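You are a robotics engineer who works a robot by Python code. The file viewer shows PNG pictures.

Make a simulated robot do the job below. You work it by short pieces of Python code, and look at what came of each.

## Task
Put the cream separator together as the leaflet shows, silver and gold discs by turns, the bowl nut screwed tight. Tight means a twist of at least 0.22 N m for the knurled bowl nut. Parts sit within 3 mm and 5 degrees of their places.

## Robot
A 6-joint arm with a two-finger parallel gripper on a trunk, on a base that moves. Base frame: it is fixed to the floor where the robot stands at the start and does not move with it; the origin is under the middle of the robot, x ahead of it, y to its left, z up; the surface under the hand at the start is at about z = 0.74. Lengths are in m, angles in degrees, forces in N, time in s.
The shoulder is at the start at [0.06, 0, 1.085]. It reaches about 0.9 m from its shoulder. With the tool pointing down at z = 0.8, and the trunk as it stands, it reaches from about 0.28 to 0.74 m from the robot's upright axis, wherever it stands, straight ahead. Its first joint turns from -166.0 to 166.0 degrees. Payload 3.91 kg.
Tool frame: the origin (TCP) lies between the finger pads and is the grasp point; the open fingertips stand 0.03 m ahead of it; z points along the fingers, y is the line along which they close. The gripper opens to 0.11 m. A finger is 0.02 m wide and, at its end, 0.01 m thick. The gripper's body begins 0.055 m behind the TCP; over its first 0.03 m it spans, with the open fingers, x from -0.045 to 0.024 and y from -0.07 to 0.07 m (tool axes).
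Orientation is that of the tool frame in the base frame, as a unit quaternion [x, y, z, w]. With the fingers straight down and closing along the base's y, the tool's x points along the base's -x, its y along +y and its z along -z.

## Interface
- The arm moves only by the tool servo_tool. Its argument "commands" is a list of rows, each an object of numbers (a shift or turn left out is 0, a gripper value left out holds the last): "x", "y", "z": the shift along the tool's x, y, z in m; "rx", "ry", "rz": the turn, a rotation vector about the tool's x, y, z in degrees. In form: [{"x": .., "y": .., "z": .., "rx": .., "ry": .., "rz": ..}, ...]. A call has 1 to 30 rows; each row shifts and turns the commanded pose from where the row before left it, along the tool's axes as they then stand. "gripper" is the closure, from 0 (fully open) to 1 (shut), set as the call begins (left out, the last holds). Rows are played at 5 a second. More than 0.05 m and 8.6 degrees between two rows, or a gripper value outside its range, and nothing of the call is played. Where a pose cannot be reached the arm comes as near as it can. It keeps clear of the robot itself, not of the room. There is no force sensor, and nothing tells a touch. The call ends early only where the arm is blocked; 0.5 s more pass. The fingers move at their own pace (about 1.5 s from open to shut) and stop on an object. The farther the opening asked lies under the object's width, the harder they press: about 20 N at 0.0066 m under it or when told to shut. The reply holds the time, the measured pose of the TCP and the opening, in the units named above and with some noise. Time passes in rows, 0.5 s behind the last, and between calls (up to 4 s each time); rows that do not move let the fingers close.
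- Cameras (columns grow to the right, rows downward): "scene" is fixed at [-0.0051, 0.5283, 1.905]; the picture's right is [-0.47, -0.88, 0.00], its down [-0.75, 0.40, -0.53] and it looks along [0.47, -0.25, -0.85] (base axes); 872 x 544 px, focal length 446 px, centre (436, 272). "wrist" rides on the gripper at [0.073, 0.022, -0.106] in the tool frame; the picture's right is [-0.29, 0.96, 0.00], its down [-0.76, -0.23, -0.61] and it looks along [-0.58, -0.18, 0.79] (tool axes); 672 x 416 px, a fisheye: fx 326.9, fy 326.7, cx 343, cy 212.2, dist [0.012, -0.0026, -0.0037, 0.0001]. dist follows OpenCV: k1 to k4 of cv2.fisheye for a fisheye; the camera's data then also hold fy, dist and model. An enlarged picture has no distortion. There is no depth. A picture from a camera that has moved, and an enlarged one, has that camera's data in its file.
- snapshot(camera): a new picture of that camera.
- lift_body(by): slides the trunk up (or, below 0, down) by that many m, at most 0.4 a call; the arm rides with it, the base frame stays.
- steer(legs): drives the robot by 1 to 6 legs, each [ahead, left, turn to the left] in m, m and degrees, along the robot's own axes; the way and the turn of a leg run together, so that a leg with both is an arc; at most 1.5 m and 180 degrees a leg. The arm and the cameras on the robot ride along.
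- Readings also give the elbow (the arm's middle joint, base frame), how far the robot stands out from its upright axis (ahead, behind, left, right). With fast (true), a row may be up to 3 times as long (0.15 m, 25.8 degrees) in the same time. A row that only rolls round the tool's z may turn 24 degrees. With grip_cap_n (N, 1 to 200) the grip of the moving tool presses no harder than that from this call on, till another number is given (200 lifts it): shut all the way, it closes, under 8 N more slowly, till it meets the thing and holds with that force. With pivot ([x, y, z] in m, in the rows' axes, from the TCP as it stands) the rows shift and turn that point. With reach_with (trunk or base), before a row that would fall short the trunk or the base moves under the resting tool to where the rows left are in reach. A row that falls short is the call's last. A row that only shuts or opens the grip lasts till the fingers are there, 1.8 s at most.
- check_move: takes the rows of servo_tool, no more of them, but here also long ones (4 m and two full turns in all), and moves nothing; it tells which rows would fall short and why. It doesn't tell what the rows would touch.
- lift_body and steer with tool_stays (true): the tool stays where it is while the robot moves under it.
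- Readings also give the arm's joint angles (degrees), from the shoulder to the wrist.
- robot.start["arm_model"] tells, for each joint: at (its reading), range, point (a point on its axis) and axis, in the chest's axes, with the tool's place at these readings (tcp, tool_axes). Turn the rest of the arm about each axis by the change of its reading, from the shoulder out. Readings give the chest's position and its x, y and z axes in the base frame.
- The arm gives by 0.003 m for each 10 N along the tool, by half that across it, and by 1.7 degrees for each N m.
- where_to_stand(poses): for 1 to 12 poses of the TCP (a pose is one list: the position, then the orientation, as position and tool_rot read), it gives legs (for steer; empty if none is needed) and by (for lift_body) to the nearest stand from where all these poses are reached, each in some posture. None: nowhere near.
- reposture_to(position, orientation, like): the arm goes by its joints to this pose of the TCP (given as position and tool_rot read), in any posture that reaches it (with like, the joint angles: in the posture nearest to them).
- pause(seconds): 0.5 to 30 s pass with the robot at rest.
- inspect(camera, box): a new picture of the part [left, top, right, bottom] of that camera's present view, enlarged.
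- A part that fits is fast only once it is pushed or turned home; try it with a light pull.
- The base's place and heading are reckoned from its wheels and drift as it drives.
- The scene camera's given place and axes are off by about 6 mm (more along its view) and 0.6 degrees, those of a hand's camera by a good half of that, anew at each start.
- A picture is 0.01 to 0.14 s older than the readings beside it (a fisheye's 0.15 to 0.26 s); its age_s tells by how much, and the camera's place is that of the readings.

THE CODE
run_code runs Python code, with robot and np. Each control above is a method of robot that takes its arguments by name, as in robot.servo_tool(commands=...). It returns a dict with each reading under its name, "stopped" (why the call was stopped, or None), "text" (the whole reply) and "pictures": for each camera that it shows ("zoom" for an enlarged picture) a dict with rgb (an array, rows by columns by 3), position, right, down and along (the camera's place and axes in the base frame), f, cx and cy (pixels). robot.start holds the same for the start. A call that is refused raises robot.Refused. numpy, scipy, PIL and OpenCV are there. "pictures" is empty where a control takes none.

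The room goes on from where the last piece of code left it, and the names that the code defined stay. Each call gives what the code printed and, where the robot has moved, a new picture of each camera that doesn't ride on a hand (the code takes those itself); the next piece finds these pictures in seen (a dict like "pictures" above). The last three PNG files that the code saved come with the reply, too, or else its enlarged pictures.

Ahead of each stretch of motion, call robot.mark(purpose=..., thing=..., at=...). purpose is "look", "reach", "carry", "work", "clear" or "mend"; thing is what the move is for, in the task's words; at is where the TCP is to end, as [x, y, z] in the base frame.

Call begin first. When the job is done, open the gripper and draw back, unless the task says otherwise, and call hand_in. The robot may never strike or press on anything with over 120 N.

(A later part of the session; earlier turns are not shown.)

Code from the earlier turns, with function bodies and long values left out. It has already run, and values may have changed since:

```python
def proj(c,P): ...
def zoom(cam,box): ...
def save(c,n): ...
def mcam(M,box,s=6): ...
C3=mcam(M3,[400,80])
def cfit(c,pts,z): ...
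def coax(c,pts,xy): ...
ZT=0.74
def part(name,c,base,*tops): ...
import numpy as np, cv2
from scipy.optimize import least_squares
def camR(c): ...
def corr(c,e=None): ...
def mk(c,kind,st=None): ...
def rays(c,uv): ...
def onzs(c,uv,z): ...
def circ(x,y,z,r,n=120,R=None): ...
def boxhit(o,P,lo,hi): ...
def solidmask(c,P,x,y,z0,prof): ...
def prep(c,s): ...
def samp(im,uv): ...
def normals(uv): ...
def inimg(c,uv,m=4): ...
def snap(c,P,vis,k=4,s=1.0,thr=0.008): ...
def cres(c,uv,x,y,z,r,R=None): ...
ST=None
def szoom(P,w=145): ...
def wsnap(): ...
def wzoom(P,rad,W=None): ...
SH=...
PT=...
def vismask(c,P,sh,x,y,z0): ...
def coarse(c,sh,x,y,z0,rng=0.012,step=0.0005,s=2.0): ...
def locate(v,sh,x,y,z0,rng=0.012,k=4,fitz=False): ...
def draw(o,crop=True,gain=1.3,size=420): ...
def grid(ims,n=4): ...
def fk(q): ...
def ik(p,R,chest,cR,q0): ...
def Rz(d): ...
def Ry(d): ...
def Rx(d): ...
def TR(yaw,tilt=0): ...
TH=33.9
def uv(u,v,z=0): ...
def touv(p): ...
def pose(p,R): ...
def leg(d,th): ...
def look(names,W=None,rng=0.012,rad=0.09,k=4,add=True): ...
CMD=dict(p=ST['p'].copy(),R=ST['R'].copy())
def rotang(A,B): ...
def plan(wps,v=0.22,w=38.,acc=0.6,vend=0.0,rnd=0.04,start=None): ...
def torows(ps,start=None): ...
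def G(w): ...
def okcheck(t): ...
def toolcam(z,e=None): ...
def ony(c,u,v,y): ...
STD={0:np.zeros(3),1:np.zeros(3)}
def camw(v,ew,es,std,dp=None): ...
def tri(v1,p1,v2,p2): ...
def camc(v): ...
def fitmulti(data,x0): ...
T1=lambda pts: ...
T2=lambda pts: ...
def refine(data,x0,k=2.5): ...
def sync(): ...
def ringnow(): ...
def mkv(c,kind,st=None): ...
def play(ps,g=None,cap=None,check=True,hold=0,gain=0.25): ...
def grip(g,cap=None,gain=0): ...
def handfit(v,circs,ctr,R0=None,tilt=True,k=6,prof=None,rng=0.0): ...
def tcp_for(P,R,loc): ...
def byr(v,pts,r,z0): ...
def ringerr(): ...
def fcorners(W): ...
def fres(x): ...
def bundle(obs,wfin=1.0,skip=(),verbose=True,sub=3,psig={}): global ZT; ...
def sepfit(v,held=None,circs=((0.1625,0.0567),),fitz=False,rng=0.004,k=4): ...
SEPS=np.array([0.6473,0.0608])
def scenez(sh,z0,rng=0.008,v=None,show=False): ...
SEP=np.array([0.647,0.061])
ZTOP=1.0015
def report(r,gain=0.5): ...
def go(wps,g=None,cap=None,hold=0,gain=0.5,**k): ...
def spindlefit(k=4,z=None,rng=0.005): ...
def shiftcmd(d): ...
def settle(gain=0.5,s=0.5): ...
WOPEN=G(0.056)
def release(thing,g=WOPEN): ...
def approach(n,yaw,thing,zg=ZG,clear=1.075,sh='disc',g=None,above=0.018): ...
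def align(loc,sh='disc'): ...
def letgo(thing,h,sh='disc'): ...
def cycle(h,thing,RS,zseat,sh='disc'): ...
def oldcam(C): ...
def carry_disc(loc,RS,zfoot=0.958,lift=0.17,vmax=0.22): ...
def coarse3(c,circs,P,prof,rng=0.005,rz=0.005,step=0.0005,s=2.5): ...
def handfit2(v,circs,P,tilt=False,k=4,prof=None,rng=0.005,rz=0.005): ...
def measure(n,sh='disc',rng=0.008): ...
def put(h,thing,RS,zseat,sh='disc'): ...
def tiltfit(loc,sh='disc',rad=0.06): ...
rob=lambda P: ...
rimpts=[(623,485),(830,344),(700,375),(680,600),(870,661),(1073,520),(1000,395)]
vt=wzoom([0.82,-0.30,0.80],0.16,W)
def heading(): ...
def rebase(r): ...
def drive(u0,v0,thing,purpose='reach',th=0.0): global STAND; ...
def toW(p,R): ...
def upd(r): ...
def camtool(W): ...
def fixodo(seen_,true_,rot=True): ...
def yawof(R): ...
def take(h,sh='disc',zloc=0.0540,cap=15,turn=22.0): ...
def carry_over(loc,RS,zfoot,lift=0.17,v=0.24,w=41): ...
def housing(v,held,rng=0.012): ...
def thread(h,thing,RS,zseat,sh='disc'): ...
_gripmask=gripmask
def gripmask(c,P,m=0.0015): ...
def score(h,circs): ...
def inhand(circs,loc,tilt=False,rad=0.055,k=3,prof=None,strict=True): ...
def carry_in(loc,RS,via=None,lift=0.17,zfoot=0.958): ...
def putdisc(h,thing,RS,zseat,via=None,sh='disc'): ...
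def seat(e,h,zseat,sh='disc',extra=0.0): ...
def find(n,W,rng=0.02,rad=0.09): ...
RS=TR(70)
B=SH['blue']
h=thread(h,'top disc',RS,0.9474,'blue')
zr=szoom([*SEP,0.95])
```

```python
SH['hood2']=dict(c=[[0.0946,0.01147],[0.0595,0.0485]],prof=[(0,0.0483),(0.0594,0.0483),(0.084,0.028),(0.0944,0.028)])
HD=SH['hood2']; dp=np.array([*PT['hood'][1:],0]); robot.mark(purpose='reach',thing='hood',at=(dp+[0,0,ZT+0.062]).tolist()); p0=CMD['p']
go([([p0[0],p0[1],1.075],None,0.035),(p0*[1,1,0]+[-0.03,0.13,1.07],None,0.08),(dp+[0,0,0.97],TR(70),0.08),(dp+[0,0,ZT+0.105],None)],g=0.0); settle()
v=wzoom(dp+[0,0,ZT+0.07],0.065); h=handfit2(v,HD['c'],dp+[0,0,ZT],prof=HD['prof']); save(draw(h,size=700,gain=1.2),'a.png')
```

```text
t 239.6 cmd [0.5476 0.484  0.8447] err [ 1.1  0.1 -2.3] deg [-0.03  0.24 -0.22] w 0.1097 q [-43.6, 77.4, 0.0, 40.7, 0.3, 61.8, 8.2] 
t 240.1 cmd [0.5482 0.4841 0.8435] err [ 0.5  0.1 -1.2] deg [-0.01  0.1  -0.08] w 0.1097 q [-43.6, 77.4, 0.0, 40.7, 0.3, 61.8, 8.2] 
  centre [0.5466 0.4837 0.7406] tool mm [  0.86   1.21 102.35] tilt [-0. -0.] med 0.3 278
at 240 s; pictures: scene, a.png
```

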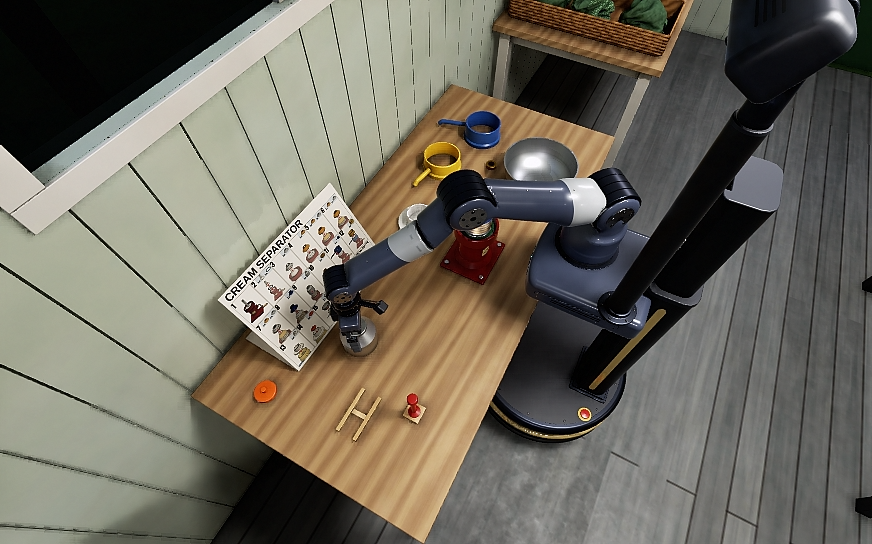

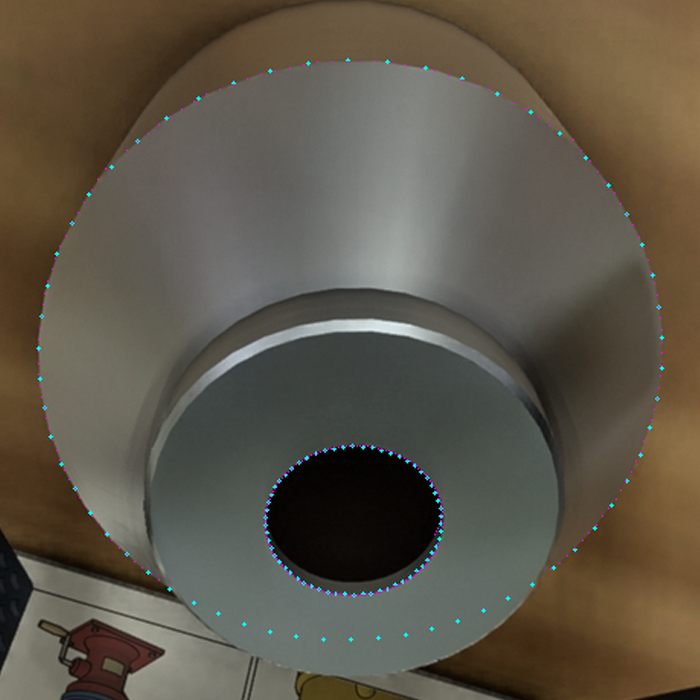

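```python
go([(h['P']+[0,0,0.074],TR(70))],v=0.1)
grip(1.0,cap=20,gain=0.3)
h=inhand(HD['c'],[0,0,0.074],k=4,rad=0.065,prof=HD['prof'],tilt=True); loc=h['loc']
assert 0.09<ST['w']<0.1
robot.mark(purpose='carry',thing='hood',at=[*SEP,0.894+0.074])
RS=TR(70); p0=CMD['p']; a=tcp_for([*SEP,ZTOP+0.025],RS,loc); dr=(p0-a)*[1,1,0]; dr/=np.linalg.norm(dr)
go([(p0+[0,0,0.15],None,0.1),(a+0.14*dr,RS,0.08),(a,None,0.022),(a+[0,0,-0.03],None)],v=0.2,gain=0.7); settle()
h=inhand(HD['c'],loc,k=4,rad=0.065,prof=HD['prof'],tilt=True); save(draw(h,size=600,gain=1.2),'c.png')
hp=[(0,0.05),(0.06,0.05),(0.095,0.03)]
v=wzoom([*SEP,0.92],0.09); o=sepfit(v,(*h['P'],hp),rng=0.005); save(draw(o,size=600,gain=1.4),'a.png')
zr=szoom([*SEP,0.99]); save(cv2.convertScaleAbs(zr['rgb'],alpha=1.3),'b.png')
```

```text
t 241.2 cmd [0.5466 0.4837 0.8146] err [-0.5 -0.1 -0.5] deg [-0.18 -0.23 -0.21] w 0.1097 q [-44.0, 80.5, 0.0, 39.5, -0.3, 60.1, 8.8] 
t 242.3 cmd [0.5464 0.4836 0.8143] err [-0.2 -0.6  0.1] deg [-0.   -0.11  0.24] w 0.0962 q [-44.0, 80.4, 0.0, 39.7, -0.3, 59.9, 8.5] 
  centre [0.547  0.4846 0.7402] tool [-1.36  0.04 74.19] tilt [ 0.13 -0.09] med 0.25 171 179
t 247.1 cmd [0.6466 0.0597 1.0707] err [1.7 2.3 0.9] deg [0.15 0.12 0.15] w 0.0962 q [-5.9, 10.6, 0.0, 112.9, 0.2, 56.4, -29.8] 
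t 247.6 cmd [0.6478 0.0613 1.0713] err [0.5 0.6 0.2] deg [0.06 0.05 0.06] w 0.0962 q [-5.9, 10.6, 0.0, 113.0, 0.2, 56.4, -29.8] 
  centre [0.6484 0.0632 0.9972] tool [-1.57 -0.05 74.21] tilt [0.5  0.11] med 0.26 162 180
  sep wrist [0.6458 0.0603 0.7397] med 0.22 80
at 248 s; pictures: scene, c.png, a.png, b.png
```

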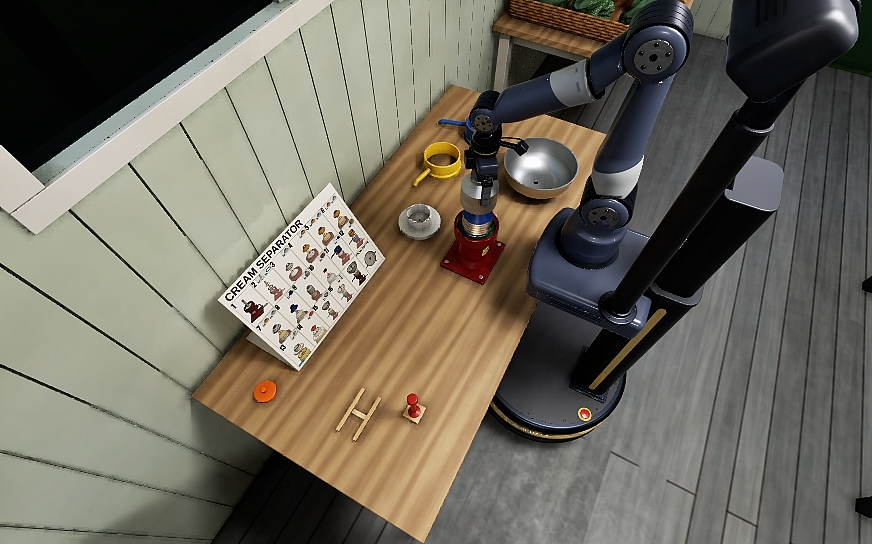

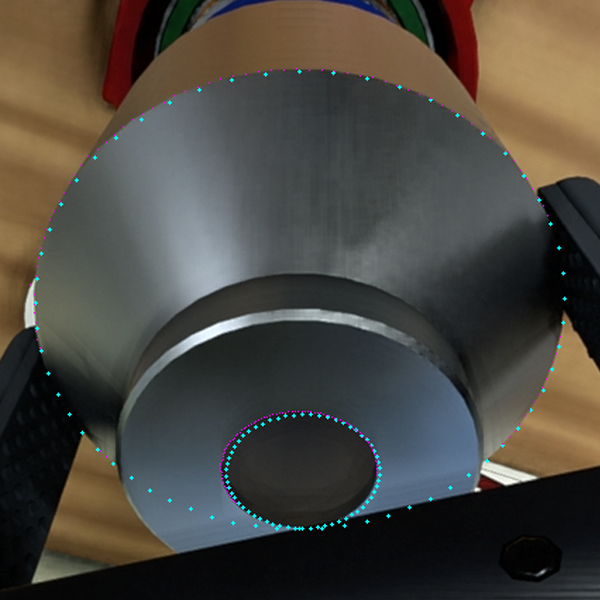

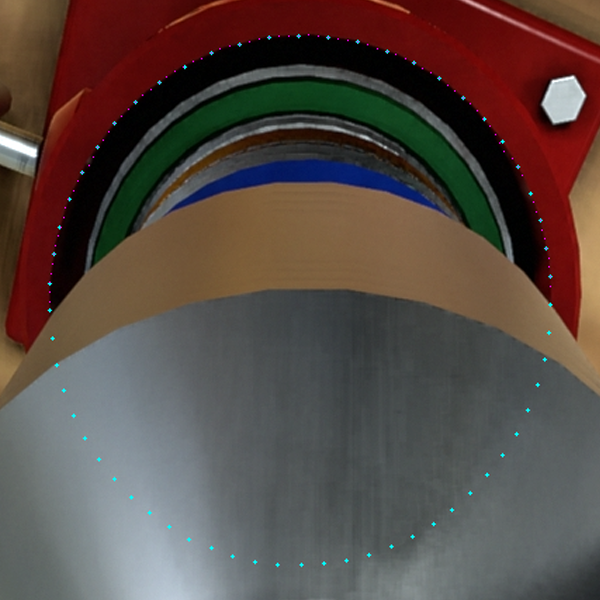

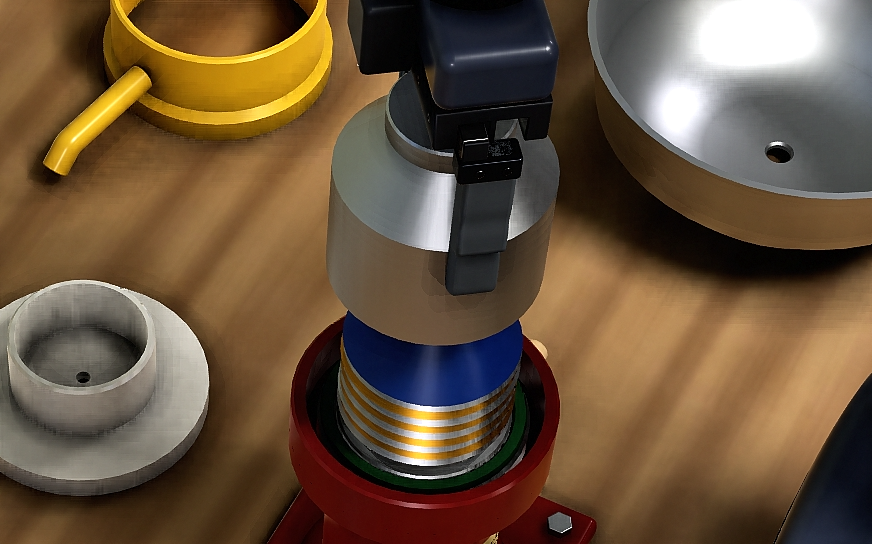

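```python
def scenexy(circs,P,prof,v=None,rng=0.005):
    v=v or szoom(np.array(P)+[0,0,circs[0][0]]); o=locate(v,dict(c=circs,prof=prof),P[0],P[1],P[2],rng=rng,k=3); print('  scene xy',np.round([o['x'],o['y']],4),'off',np.round((SEPS-[o['x'],o['y']])*1e3,1),round(o['med'],2),o['n']); return o
o2=scenexy([[0.0595,0.0485]],h['P'],[(0,0.0483),(0.0594,0.0483),(0.084,0.034),(0.2,0.05)],zr)
e=np.array([-0.0027,-0.0024,0]); p=CMD['p']+e
go([(p+[0,0,-0.02],None,0.015),([p[0],p[1],0.920+0.0742],None)],v=0.07,gain=0); settle(0)
h=inhand(HD['c'],loc,k=4,rad=0.065,prof=HD['prof'],tilt=True); save(h['v'],'c.png')
v=wzoom([*SEP,0.92],0.09); o=sepfit(v,(*h['P'],hp),rng=0.004); save(draw(o,size=600,gain=1.4),'a.png')
zr=szoom([*SEP,0.97]); o2=scenexy([[0.0595,0.0485]],h['P'],[(0,0.0483),(0.0594,0.0483),(0.084,0.034),(0.2,0.05)],zr); save(draw(o2,size=600),'b.png')
print('top',h['P']+h['R'][:,2]*0.092)
```

```text
scene xy [0.6506 0.0623] off [-3.3 -1.5] 0.38 77
t 249.3 cmd [0.6453 0.0592 0.9942] err [-0.3 -2.7 -0.5] deg [-0.02  0.07 -0.02] w 0.0962 q [-5.9, 20.9, 0.0, 119.0, 0.3, 40.2, -29.9] 
t 249.8 cmd [0.6453 0.0592 0.9942] err [-1.  -1.4 -1.5] deg [-0.02  0.09 -0.04] w 0.0962 q [-5.9, 20.9, 0.0, 119.1, 0.3, 40.0, -29.9] 
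  centre [0.6457 0.0607 0.92  ] tool [-1.48 -0.08 74.19] tilt [0.4  0.11] med 0.25 172 178
  sep wrist [0.6474 0.062  0.7397] med 0.23 72
  scene xy [0.6453 0.0587] off [2.  2.1] 0.29 73
top [0.6459 0.0601 1.012 ]
at 250 s; pictures: scene, c.png, a.png, b.png
```

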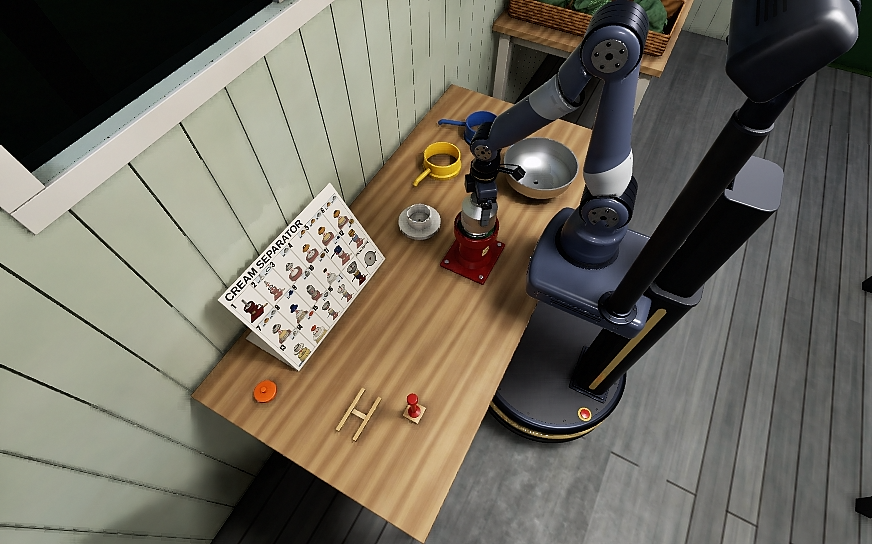

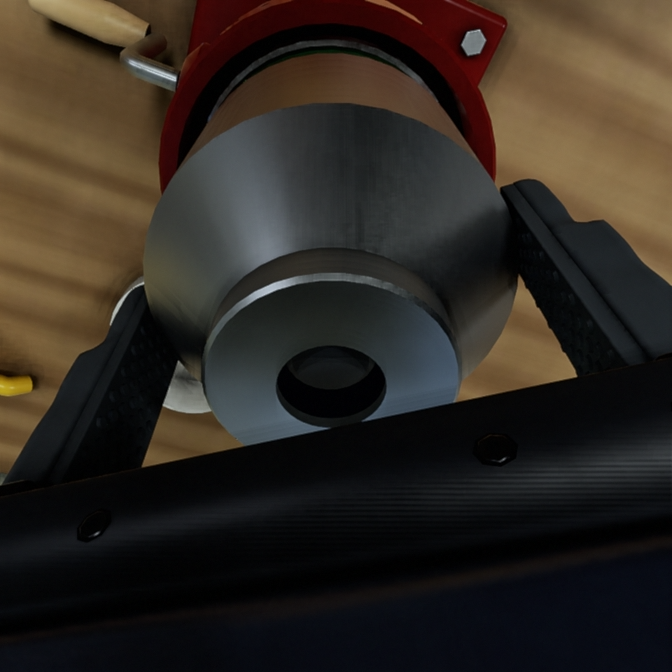

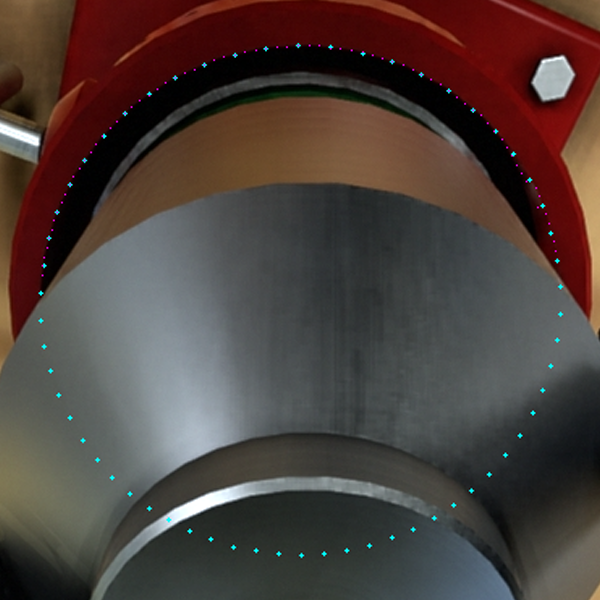

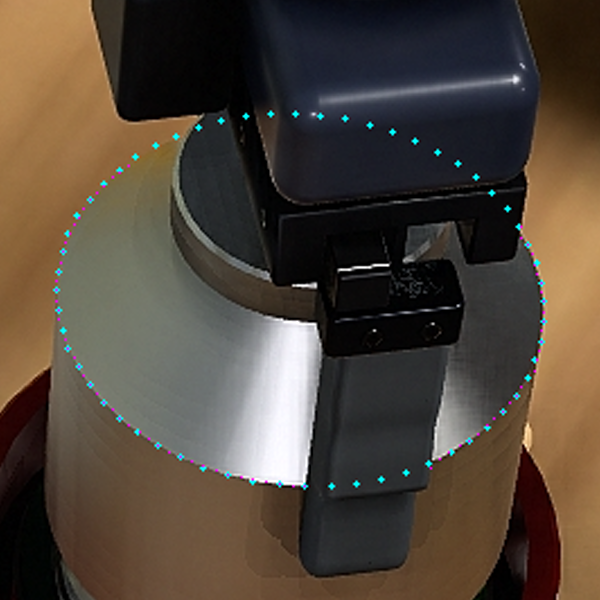

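```python
def hooderr():
    h=inhand(HD['c'],loc,k=4,rad=0.065,prof=HD['prof'],tilt=True); o=sepfit(wzoom([*SEP,0.92],0.09),(*h['P'],hp),rng=0.004)
    e=np.r_[[o['x'],o['y']]-(h['P']+h['R'][:,2]*0.07)[:2],0]; print('  offset',e*1e3); return e,h
go([(CMD['p']+[0.0015,0.0018,-0.003],None)],gain=0); settle(0)
e,h=hooderr()
assert np.linalg.norm(e)<0.0015
p=CMD['p']+e
go([(p+[0,0,-0.001],None,0.001),(p+[0,0,-0.012],None)],v=0.025,gain=0); settle(0)
e,h=hooderr(); save(h['v'],'c.png')
```

```text
t 250.5 cmd [0.6468 0.061  0.9912] err [-1.8 -1.1 -0.2] deg [0.02 0.02 0.02] w 0.0962 q [-6.0, 21.7, 0.0, 118.7, 0.3, 39.6, -29.8] 
t 251.0 cmd [0.6468 0.061  0.9912] err [-1.9 -1.2 -0.2] deg [0.02 0.03 0.02] w 0.0962 q [-6.0, 21.6, 0.0, 118.7, 0.3, 39.6, -29.8] 
  centre [0.6473 0.0626 0.917 ] tool [-1.54 -0.11 74.17] tilt [0.44 0.07] med 0.26 170 177
  sep wrist [0.6474 0.0617 0.7397] med 0.25 73
  offset [ 0.0758 -0.2826  0.    ]
t 251.8 cmd [0.6469 0.0607 0.9792] err [-1.6 -0.3 -0.6] deg [-0.03  0.01  0.  ] w 0.0962 q [-6.1, 23.5, 0.0, 119.2, 0.3, 37.3, -29.7] 
t 252.3 cmd [0.6469 0.0607 0.9792] err [-1.7 -0.4 -0.4] deg [-0.02  0.01  0.  ] w 0.0962 q [-6.1, 23.5, 0.0, 119.2, 0.3, 37.3, -29.7] 
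  centre [0.6474 0.0622 0.9051] tool [-1.51 -0.14 74.11] tilt [0.42 0.04] med 0.46 158 178
  sep wrist [0.648  0.0612 0.7397] med 0.25 70
  offset [ 0.6235 -0.5363  0.    ]
at 252 s; pictures: scene, c.png
```

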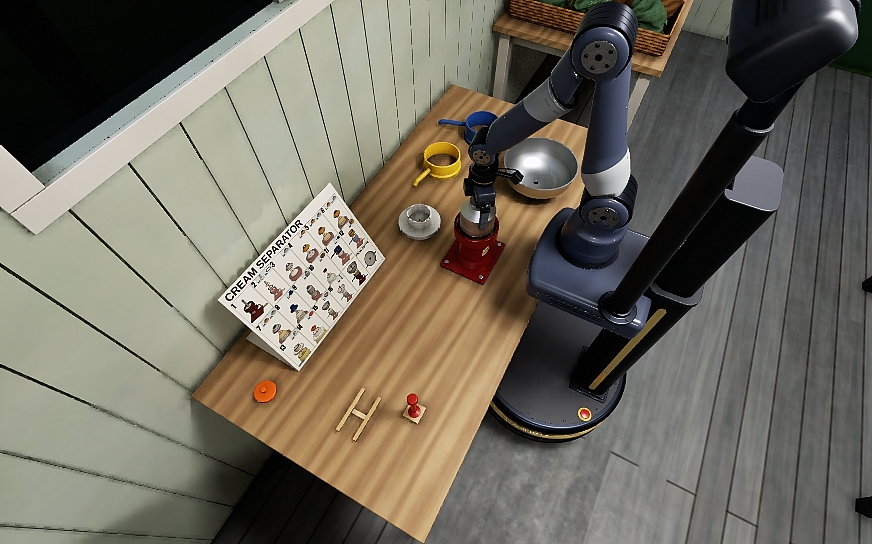

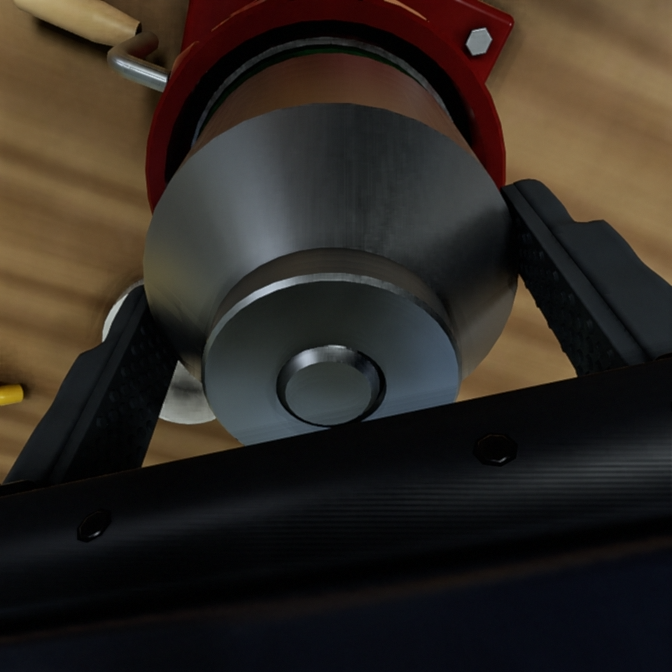

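```python
go([(CMD['p']+[0.0003,-0.0003,-0.0125],None)],v=0.025,gain=0)
robot.mark(purpose='clear',thing='hood',at=[*SEP,1.07]); grip(0.0,gain=0.5); settle()
h=inhand(HD['c'],loc,k=4,rad=0.065,prof=HD['prof'],tilt=True,strict=False); save(h['v'],'c.png')
sp=spindlefit()
ZN=szoom([0.95,-0.198,0.75],100); save(cv2.resize(cv2.convertScaleAbs(ZN['rgb'][172:372,336:536],alpha=2.0),None,fx=4,fy=4,interpolation=cv2.INTER_CUBIC),'a.png')
zr=szoom([*SEP,0.97]); save(cv2.convertScaleAbs(zr['rgb'],alpha=1.3),'b.png')
```

```text
t 253.2 cmd [0.6472 0.0604 0.9667] err [-0.7 -1.3  1.9] deg [-0.04 -0.24 -0.01] w 0.0962 q [-6.0, 25.3, 0.0, 119.7, -0.1, 34.8, -29.5] 
t 253.7 cmd [0.6472 0.0604 0.9667] err [-2.7 -2.7 -0.7] deg [-0.14 -0.19 -0.01] w 0.1098 q [-6.0, 25.6, 0.0, 119.9, -0.1, 34.3, -29.4] 
t 254.2 cmd [0.6458 0.059  0.9664] err [-1.3 -1.3 -0. ] deg [ 0.03 -0.1  -0.01] w 0.1098 q [-6.0, 25.6, 0.0, 119.9, -0.1, 34.4, -29.4] 
  centre [0.6455 0.0591 0.8948] tool [-0.75 -0.03 71.57] tilt [-0.67  0.58] med 0.35 135 172
  centre [0.6299 0.0409 1.0229] tool mm [ 21.51   8.33 -56.59] tilt [0. 0.] med 1.04 35
at 254 s; pictures: scene, c.png, a.png, b.png
```

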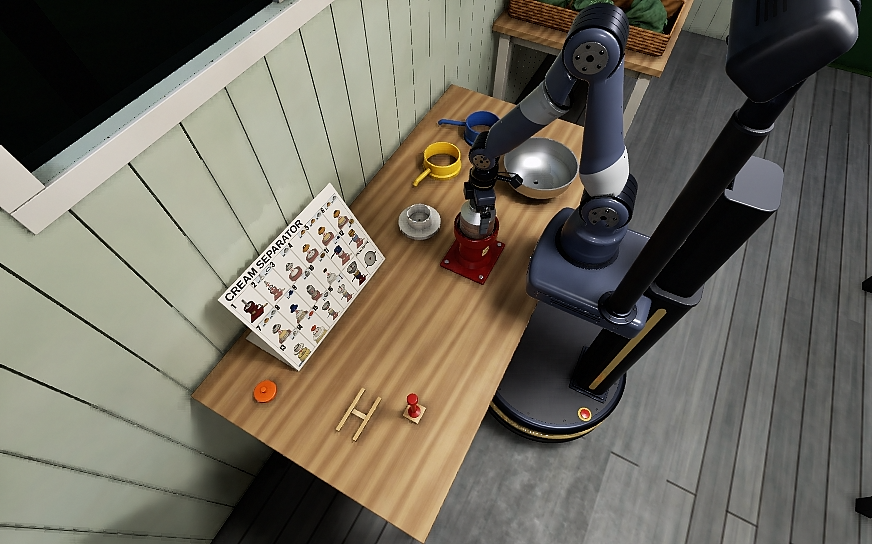

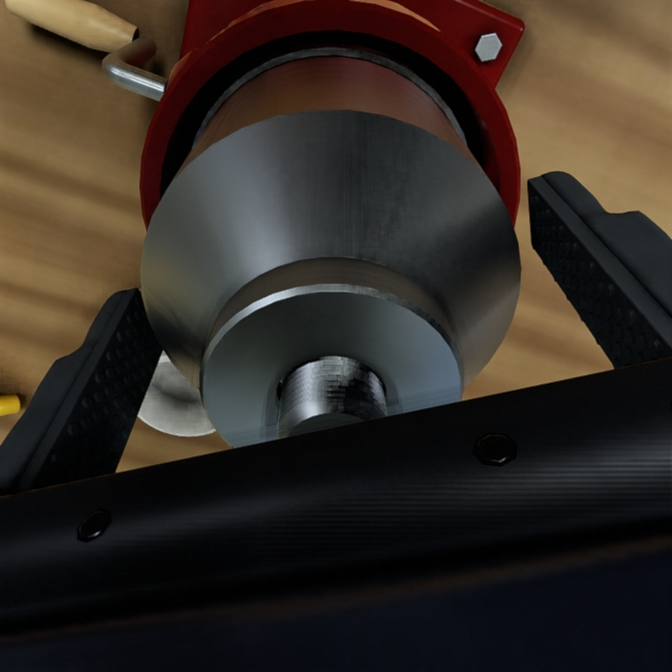

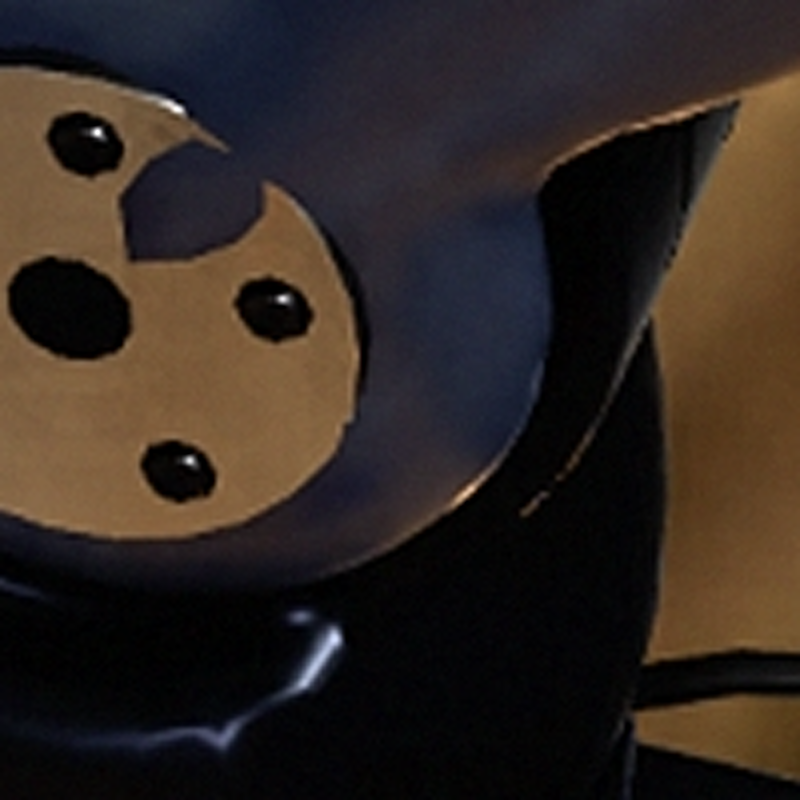

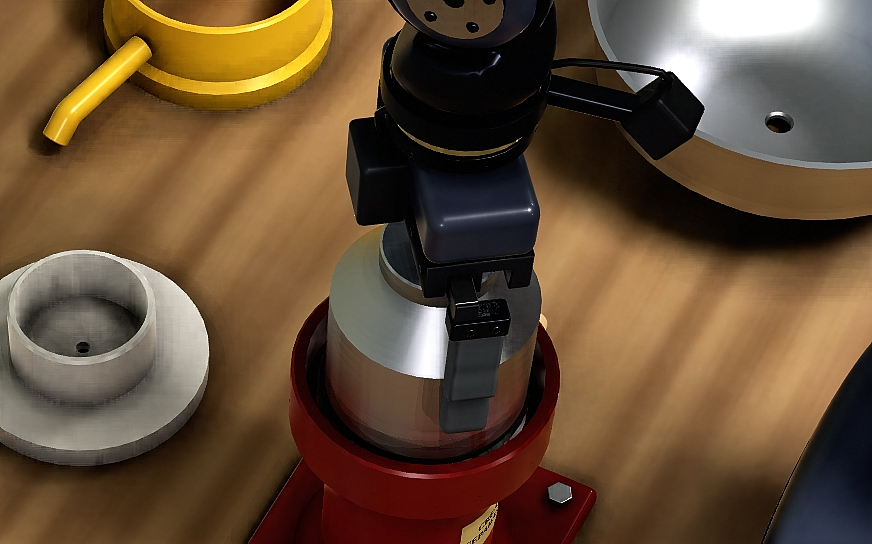

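```python
ZTK=szoom([0.805,-0.288,0.82]); save(cv2.convertScaleAbs(ZTK['rgb'],alpha=1.2),'a.png')
c3=oldcam(C3)
for z in(0.750,0.753,0.756): q=cfit(c3,[(516,503),(580,503),(547,481),(547,526)],z); print('nut',q,touv(q))
print(cfit(c3,[(516,520),(580,520),(547,545)],ZT))
W=wsnap(); save(W,'w.png')
vtp=[(237,215),(345,116),(270,143),(440,140),(270,300),(330,358),(500,180)]
v3=mk({k:C3[k] for k in('rgb','position','right','down','along','f','cx','cy')},'scene'); v3['cache']={}
STD[2]=STD[3]=STD[4]=STD[5]=np.zeros(3)
print(fitmulti([(v3,rimpts),(vt,vtp)],[0.8,-0.29,0.84,0.124]))
```

```text
nut [ 0.9553 -0.1987  0.75    0.0191] [ 0.6821 -0.6977]
nut [ 0.9528 -0.1968  0.753   0.019 ] [ 0.6811 -0.6947]
nut [ 0.9503 -0.1948  0.756   0.019 ] [ 0.6801 -0.6917]
[ 0.9506 -0.1971  0.7397  0.0193]
(array([ 0.804 , -0.2869,  0.8443,  0.1226]), np.float64(0.9459545799541677))
at 254 s; pictures: a.png, w.png
```

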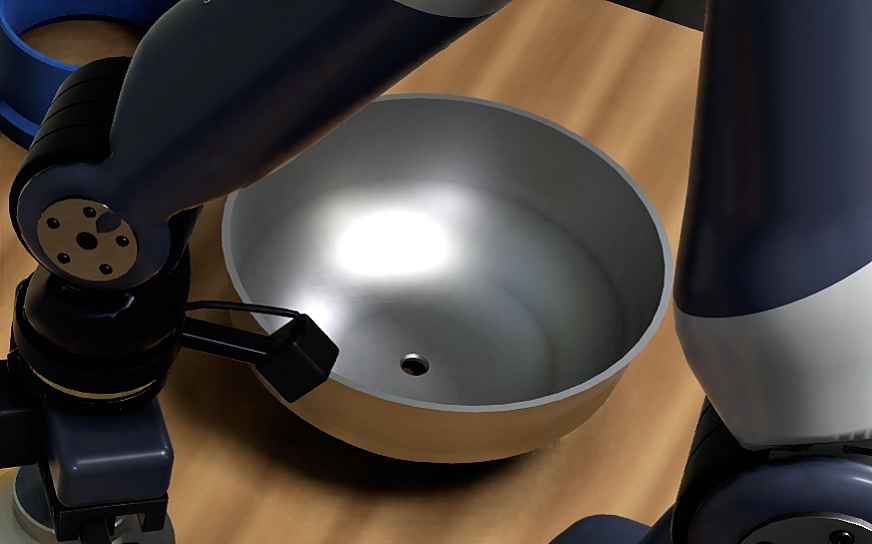

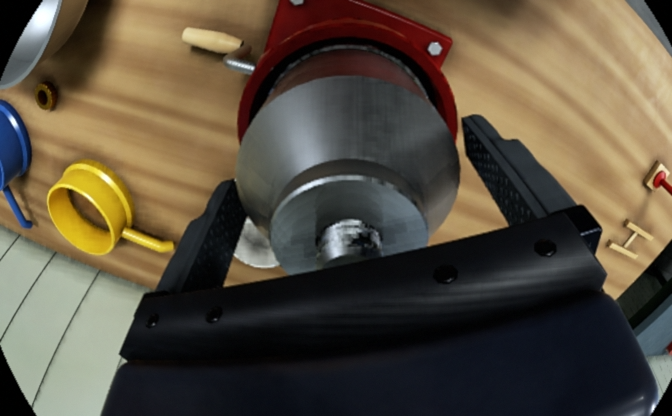

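```python
YZ=mkv(zoom('wrist',[40,140,180,280]),'wrist',dict(ST)); KZ=mkv(zoom('wrist',[175,0,285,100]),'wrist',dict(ST)); NZ0=mkv(zoom('wrist',[20,72,70,122]),'wrist',dict(ST))
NUT=np.array([0.9515,-0.196,0]); robot.mark(purpose='reach',thing='bowl nut',at=(NUT+[0,0,0.7725]).tolist()); p0=CMD['p']
ps=plan([([p0[0],p0[1],1.075],None,0.035),(p0*[1,1,0]+[0.1,-0.07,1.07],None,0.08),(NUT+[0,0,0.95],TR(13),0.08),(NUT+[0,0,0.8075],None)])
play(ps[:5],gain=0); play(ps[5:],g=WOPEN,gain=0.5); settle()
W=wsnap(); save(W,'w.png'); NV=wzoom(NUT+[0,0,0.75],0.03,W); save(cv2.convertScaleAbs(NV['rgb'],alpha=1.6),'a.png')
zr=szoom(NUT+[0,0,0.83],160); save(cv2.convertScaleAbs(zr['rgb'],alpha=1.3),'b.png')
```

```text
t 255.8 cmd [0.7015 0.0189 1.0721] err [ 2.6  0.4 -0.6] deg [0.05 0.01 0.05] w 0.1098 q [6.2, 13.7, 0.0, 109.3, 0.1, 56.9, -41.8] 
t 259.4 cmd [ 0.9515 -0.196   0.8075] err [-0.4 -0.5 -1.4] deg [ 0.04  0.34 -0.07] w 0.0556 q [41.2, 69.4, 0.0, 68.0, 0.0, 42.9, -19.5] 
t 259.9 cmd [ 0.9513 -0.1963  0.8068] err [-0.2 -0.2 -0.7] deg [ 0.02  0.15 -0.03] w 0.0556 q [41.2, 69.4, 0.0, 68.0, 0.0, 42.9, -19.5]
at 260 s; pictures: scene, w.png, a.png, b.png
```

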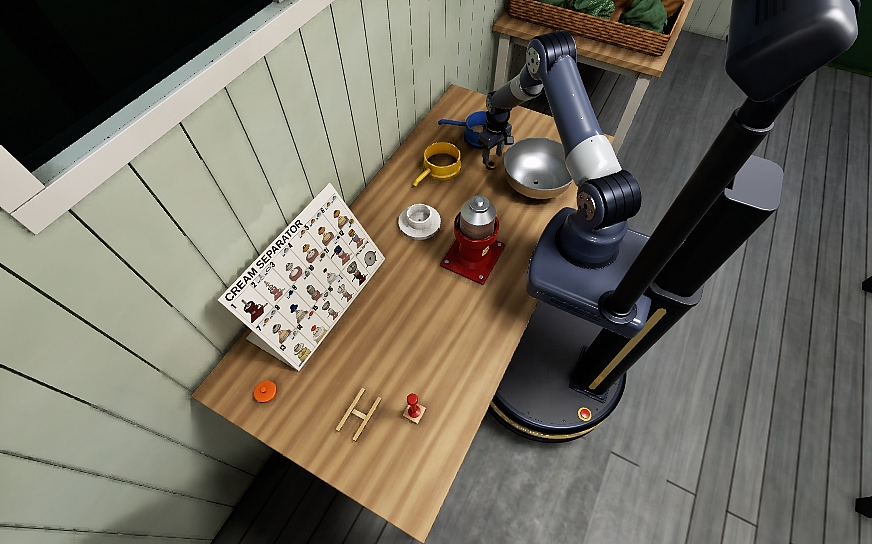

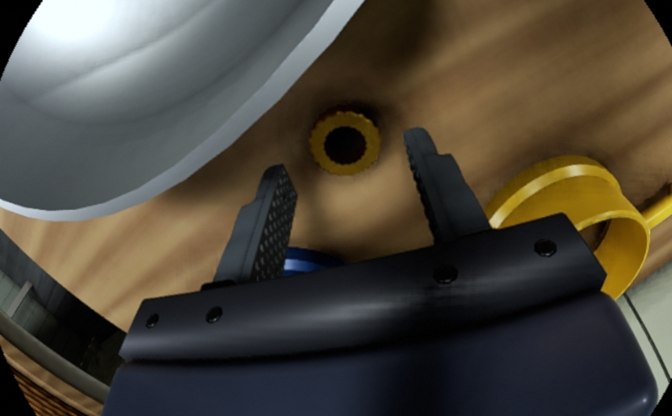

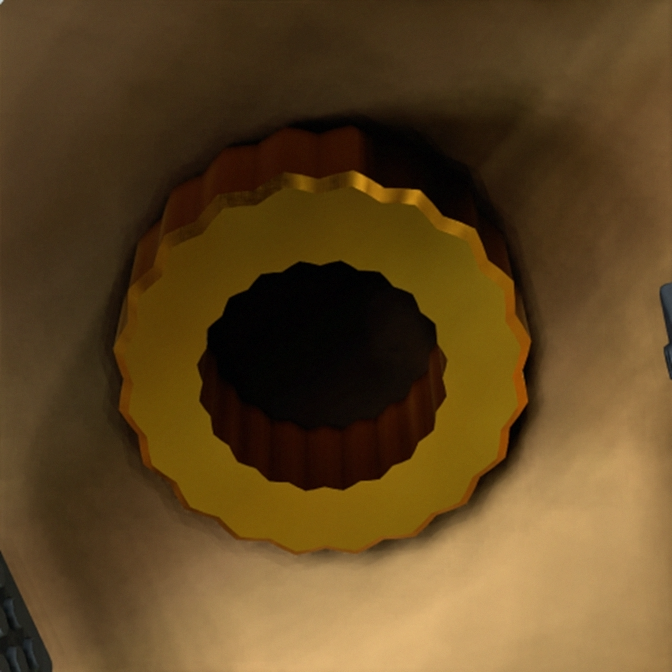

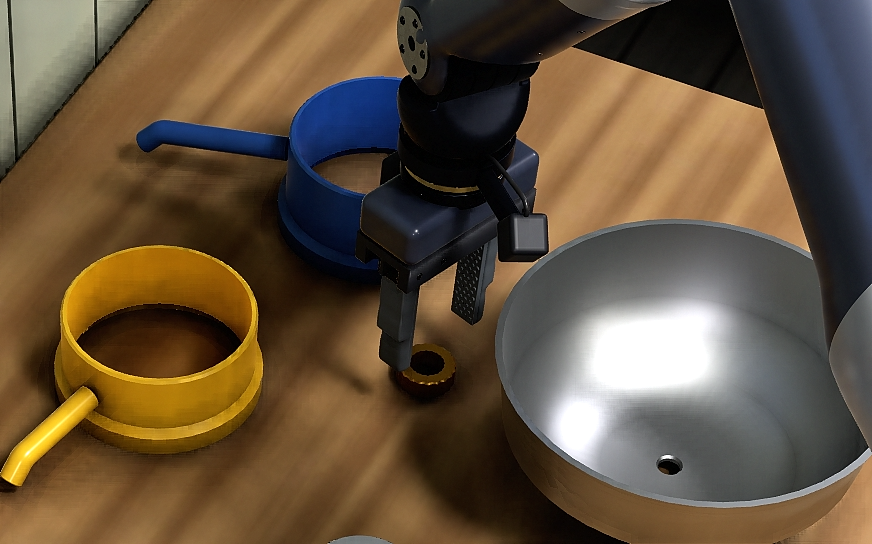

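```python
c=corr(NV)
holetips=[(198,364),(447,360),(300,262),(341,261),(305,490),(342,490),(229,297),(412,294),(237,462),(413,458)]
outtips=[(115,349),(530,347),(120,409),(527,406),(300,552),(362,552),(187,508),(469,505)]
bottips=[(290,127),(358,127),(226,146),(173,190),(140,240)]
for z in(0.752,0.754,0.756): print(cfit(c,holetips,z),cfit(c,outtips,z))
print('bottom',cfit(c,bottips,ZT))
for z in(0.752,0.753,0.754,0.755,0.756):
    q=cfit(c,outtips,z-0.0008); P=onzs(c,bottips,ZT+0.0005); print(z,q[3],np.linalg.norm(P[:,:2]-q[:2],axis=1))
c=corr(NZ0); save(cv2.convertScaleAbs(NZ0['rgb'],alpha=1.6),'a.png')
```

```text
[ 0.9529 -0.1974  0.752   0.0117] [ 0.9524 -0.1972  0.752   0.0194]
[ 0.952  -0.1973  0.754   0.0116] [ 0.9514 -0.1972  0.754   0.0191]
[ 0.951  -0.1973  0.756   0.0114] [ 0.9505 -0.1971  0.756   0.0189]
bottom [ 0.9521 -0.1975  0.7397  0.019 ]
0.752 0.019450645994742978 [0.0197 0.0197 0.0199 0.0196 0.0196]
0.753 0.01932839424988159 [0.0192 0.0192 0.0195 0.0193 0.0194]
0.754 0.019206142504927654 [0.0188 0.0188 0.0191 0.019  0.0192]
0.755 0.019083890760038837 [0.0183 0.0183 0.0186 0.0186 0.019 ]
0.756 0.01896163901514833 [0.0178 0.0179 0.0182 0.0183 0.0188]
at 260 s; pictures: a.png
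```

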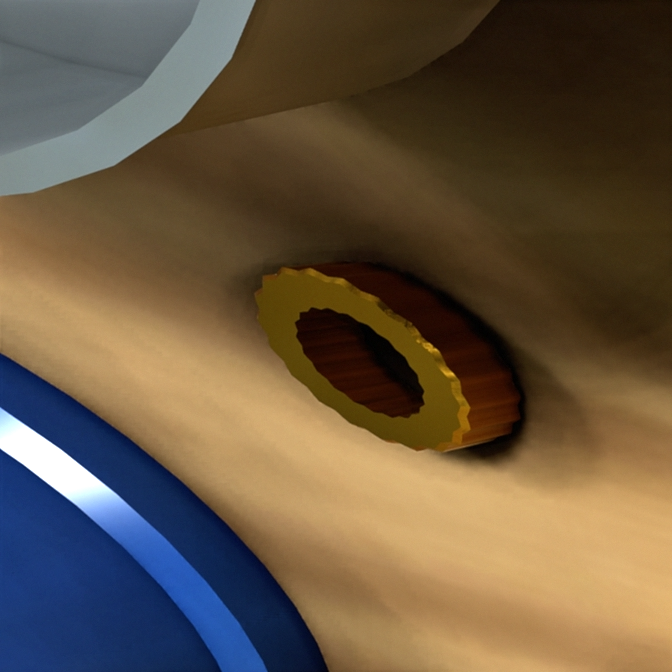

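```python
def nutpts(v,P,r,k=0.0016):
    c=corr(v); Q=circ(*P,r,240); m=_gripmask(c,Q,0.001); px=k*c['f']/np.linalg.norm(P-c['position']); return snap(c,Q,m,k=px,s=1.0,thr=0.02)
P=np.array([0.9523,-0.1973,0.7528]); e=nutpts(NV,P,0.0113); q=cfit(corr(NV),e,P[2]); print(q,len(e)); RN=q[3]
def nutfit(P,v=None,fixz=False):
    P=np.array(P,float); v=v or wzoom(P,0.028); c=corr(v)
    for kk in(0.003,0.0012,0.0008):
        e=nutpts(v,P,RN,kk); s=least_squares(lambda p:cres(c,e,p[0],p[1],P[2] if fixz else p[2],RN),P,loss='soft_l1',f_scale=6,x_scale=0.001); P=np.r_[s.x[:2],P[2] if fixz else s.x[2]]
    loc=(P-v['st']['p'])@v['st']['R']; print('  nut top',P,'tool',(loc*1e3).round(2),'n',len(e),'med',np.median(abs(s.fun)).round(1))
    return dict(x=P[0],y=P[1],z=P[2],P=P,loc=loc,E=[e],v=v,sh=dict(c=[[0,RN]]))
h=nutfit(P,NV)
go([([h['P'][0],h['P'][1],h['P'][2]+0.0195],TR(13))],v=0.07); settle(0.3)
h=nutfit(ST['p']+ST['R']@[0,0,0.0195]); save(draw(h,size=600,gain=1.5),'a.png')
```

```text
[ 0.9525 -0.1974  0.7528  0.0114] 240
  nut top [ 0.9525 -0.1974  0.7528] tool [-1.31 -1.38 53.66] n 240 med 1.5
t 261.0 cmd [ 0.9525 -0.1974  0.7723] err [ 1.1 -0.  -1.3] deg [-0.2   0.14  0.  ] w 0.0556 q [41.1, 74.2, 0.0, 65.4, -0.3, 40.5, -19.3] 
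t 261.5 cmd [ 0.953  -0.1974  0.7716] err [ 0.4  0.  -0.4] deg [-0.08 -0.02  0.  ] w 0.0556 q [41.1, 74.2, 0.0, 65.4, -0.3, 40.4, -19.3] 
  nut top [ 0.9519 -0.1977  0.7534] tool [ 1.29  0.01 18.14] n 240 med 1.5
at 262 s; pictures: scene, a.png
```

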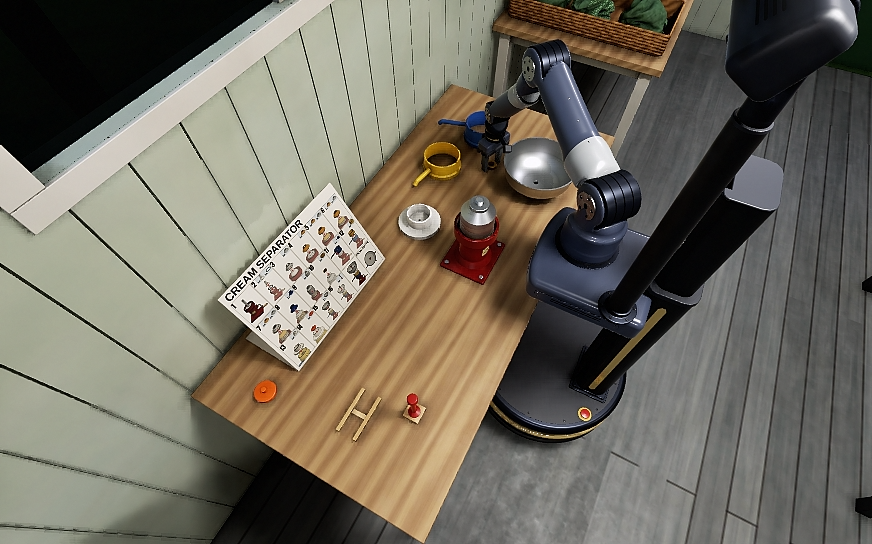

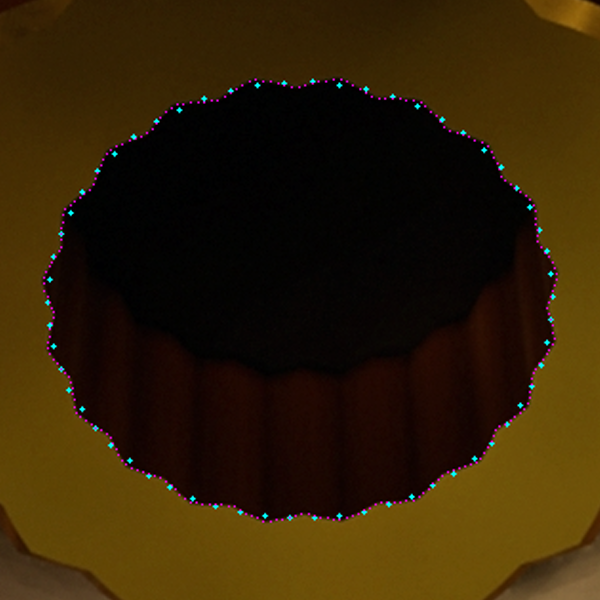

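```python
go([(CMD['p']+CMD['R']@[0.0012,0,-0.0013],None)],gain=0.3)
grip(1.0,cap=12,gain=0.3)
h=nutfit(ST['p']+ST['R']@[0,0,0.0195]); nloc=h['loc'].copy()
assert 0.033<ST['w']<0.04
NH=0.013
RS=TR(198); a=tcp_for([*SEP,ZTOP+NH+0.006],RS,nloc)
robot.mark(purpose='carry',thing='bowl nut',at=a.tolist()); p0=CMD['p']; dr=(p0-a)*[1,1,0]; dr/=np.linalg.norm(dr)
ps=plan([(p0+[0,0,0.10],None,0.03),(p0+[0,0,0.24]-0.04*dr,TR(70),0.08),(a+0.12*dr+[0,0,0.035],TR(150),0.08),(a+[0,0,0.03],RS,0.025),(a,None)],v=0.24,w=42); print(len(ps))
if len(ps)>30: play(ps[:4],gain=0); ps=ps[4:]
play(ps,gain=0.7); settle()
h=nutfit(ST['p']+ST['R']@nloc)
W=wsnap(); save(W,'w.png'); v=wzoom([*SEP,0.98],0.06,W); save(v,'a.png')
zr=szoom([*SEP,0.99],100); save(cv2.convertScaleAbs(zr['rgb'],alpha=1.3),'b.png')
```

```text
t 262.0 cmd [ 0.952  -0.1976  0.7728] err [ 0.7 -1.2 -0.4] deg [-0.02  0.01 -0.09] w 0.0556 q [41.3, 73.9, 0.0, 65.8, -0.3, 40.3, -19.4] 
t 263.2 cmd [ 0.9522 -0.198   0.7727] err [-0.  -1.1  0.1] deg [ 0.43 -0.13 -0.03] w 0.0375 q [41.5, 73.9, 0.0, 65.9, 0.4, 40.2, -20.2] 
  nut top [ 0.9525 -0.1983  0.7532] tool [-0.3  -0.03 19.5 ] n 240 med 1.4
28
t 269.7 cmd [0.6473 0.0611 1.04  ] err [-1.2  1.1  0. ] deg [-0.27 -0.04 -0.07] w 0.0372 q [-6.6, 14.5, 0.0, 115.5, -0.3, 50.1, -156.7] 
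t 270.2 cmd [0.6464 0.0618 1.04  ] err [-0.5  0.2 -0. ] deg [-0.11 -0.02 -0.04] w 0.0372 q [-6.6, 14.5, 0.0, 115.5, -0.3, 50.1, -156.6] 
  nut top [0.646  0.0618 1.0205] tool [-0.27 -0.01 19.5 ] n 239 med 1.5
at 270 s; pictures: scene, w.png, a.png, b.png
```

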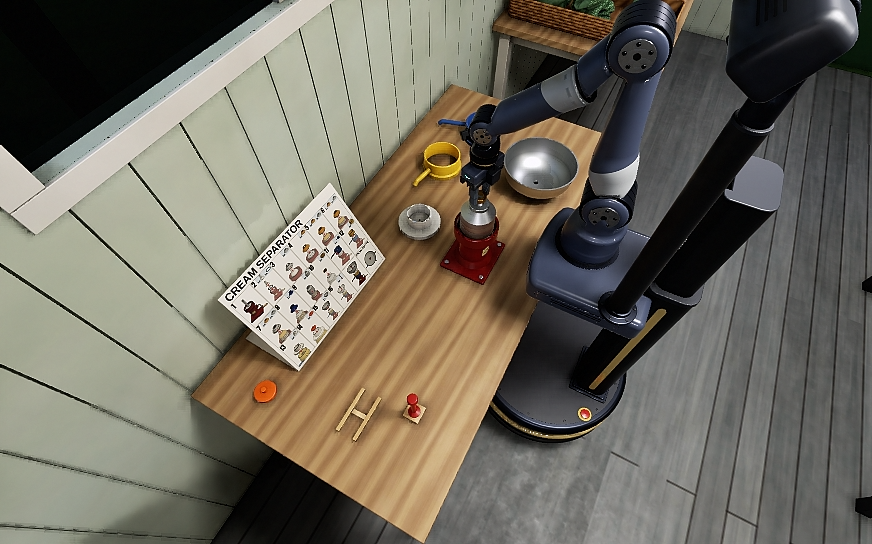

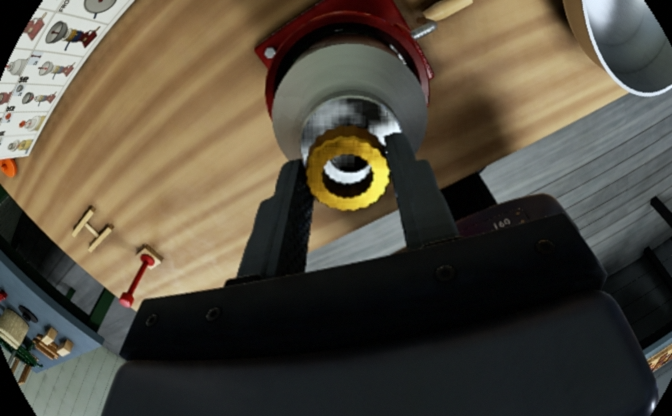

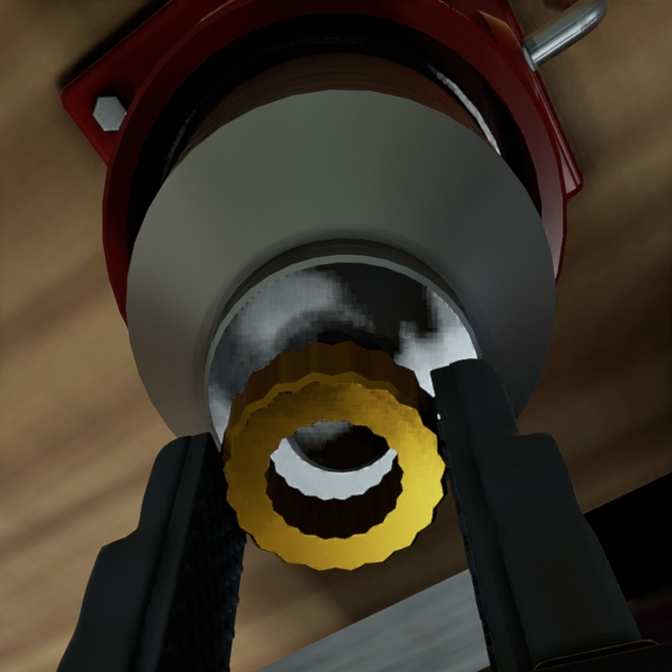

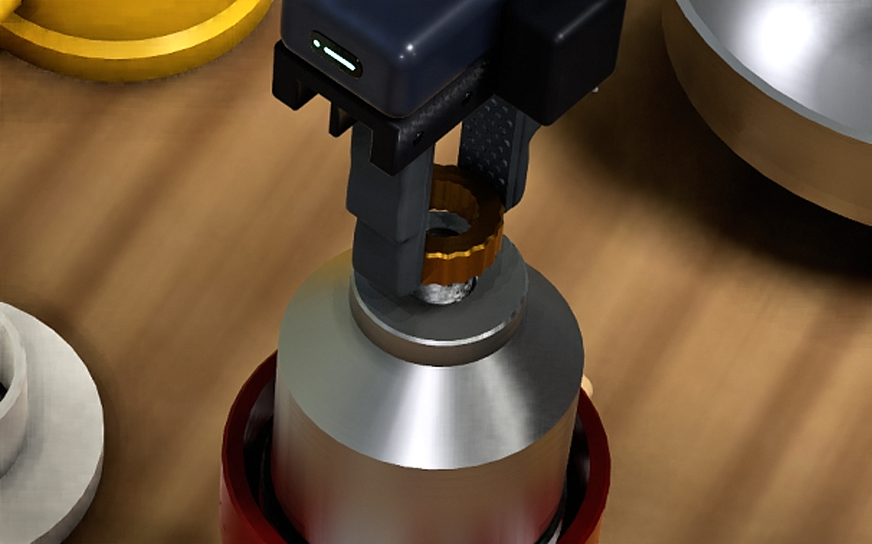

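```python
def hoodfit(v=None,z=0.954):
    v=v or wzoom([*SEP,0.965],0.065); return handfit2(v,[(0,0.0485)],[*SEP,z],prof=[(0,0.048),(0.025,0.029),(0.06,0.03)],k=3,rz=0.004)
hf=hoodfit(v); print(hf['med'],hf['n'])
v2=wzoom([*SEP,ZTOP+0.006],0.02); save(cv2.convertScaleAbs(v2['rgb'],alpha=1.5),'a.png')
o=sepfit(wzoom([*SEP,0.92],0.09),(*SEP,0.894,hp),rng=0.004)
c=corr(v2); im=cv2.convertScaleAbs(v2['rgb'],alpha=1.5).copy()
for p in proj(c,circ(hf['x'],hf['y'],hf['z']+0.0478,0.0089,60)): cv2.circle(im,tuple(np.round(p).astype(int).tolist()),1,(0,255,255),-1)
save(im,'a.png'); save(draw(hf,size=600),'c.png')
```

```text
centre [0.6459 0.0595 0.9539] tool mm [-0.98  1.82 86.09] tilt [-0. -0.] med 0.25 99
0.2536029432484713 97
  sep wrist [0.6465 0.0604 0.7397] med 0.24 74
at 270 s; pictures: a.png, c.png
```

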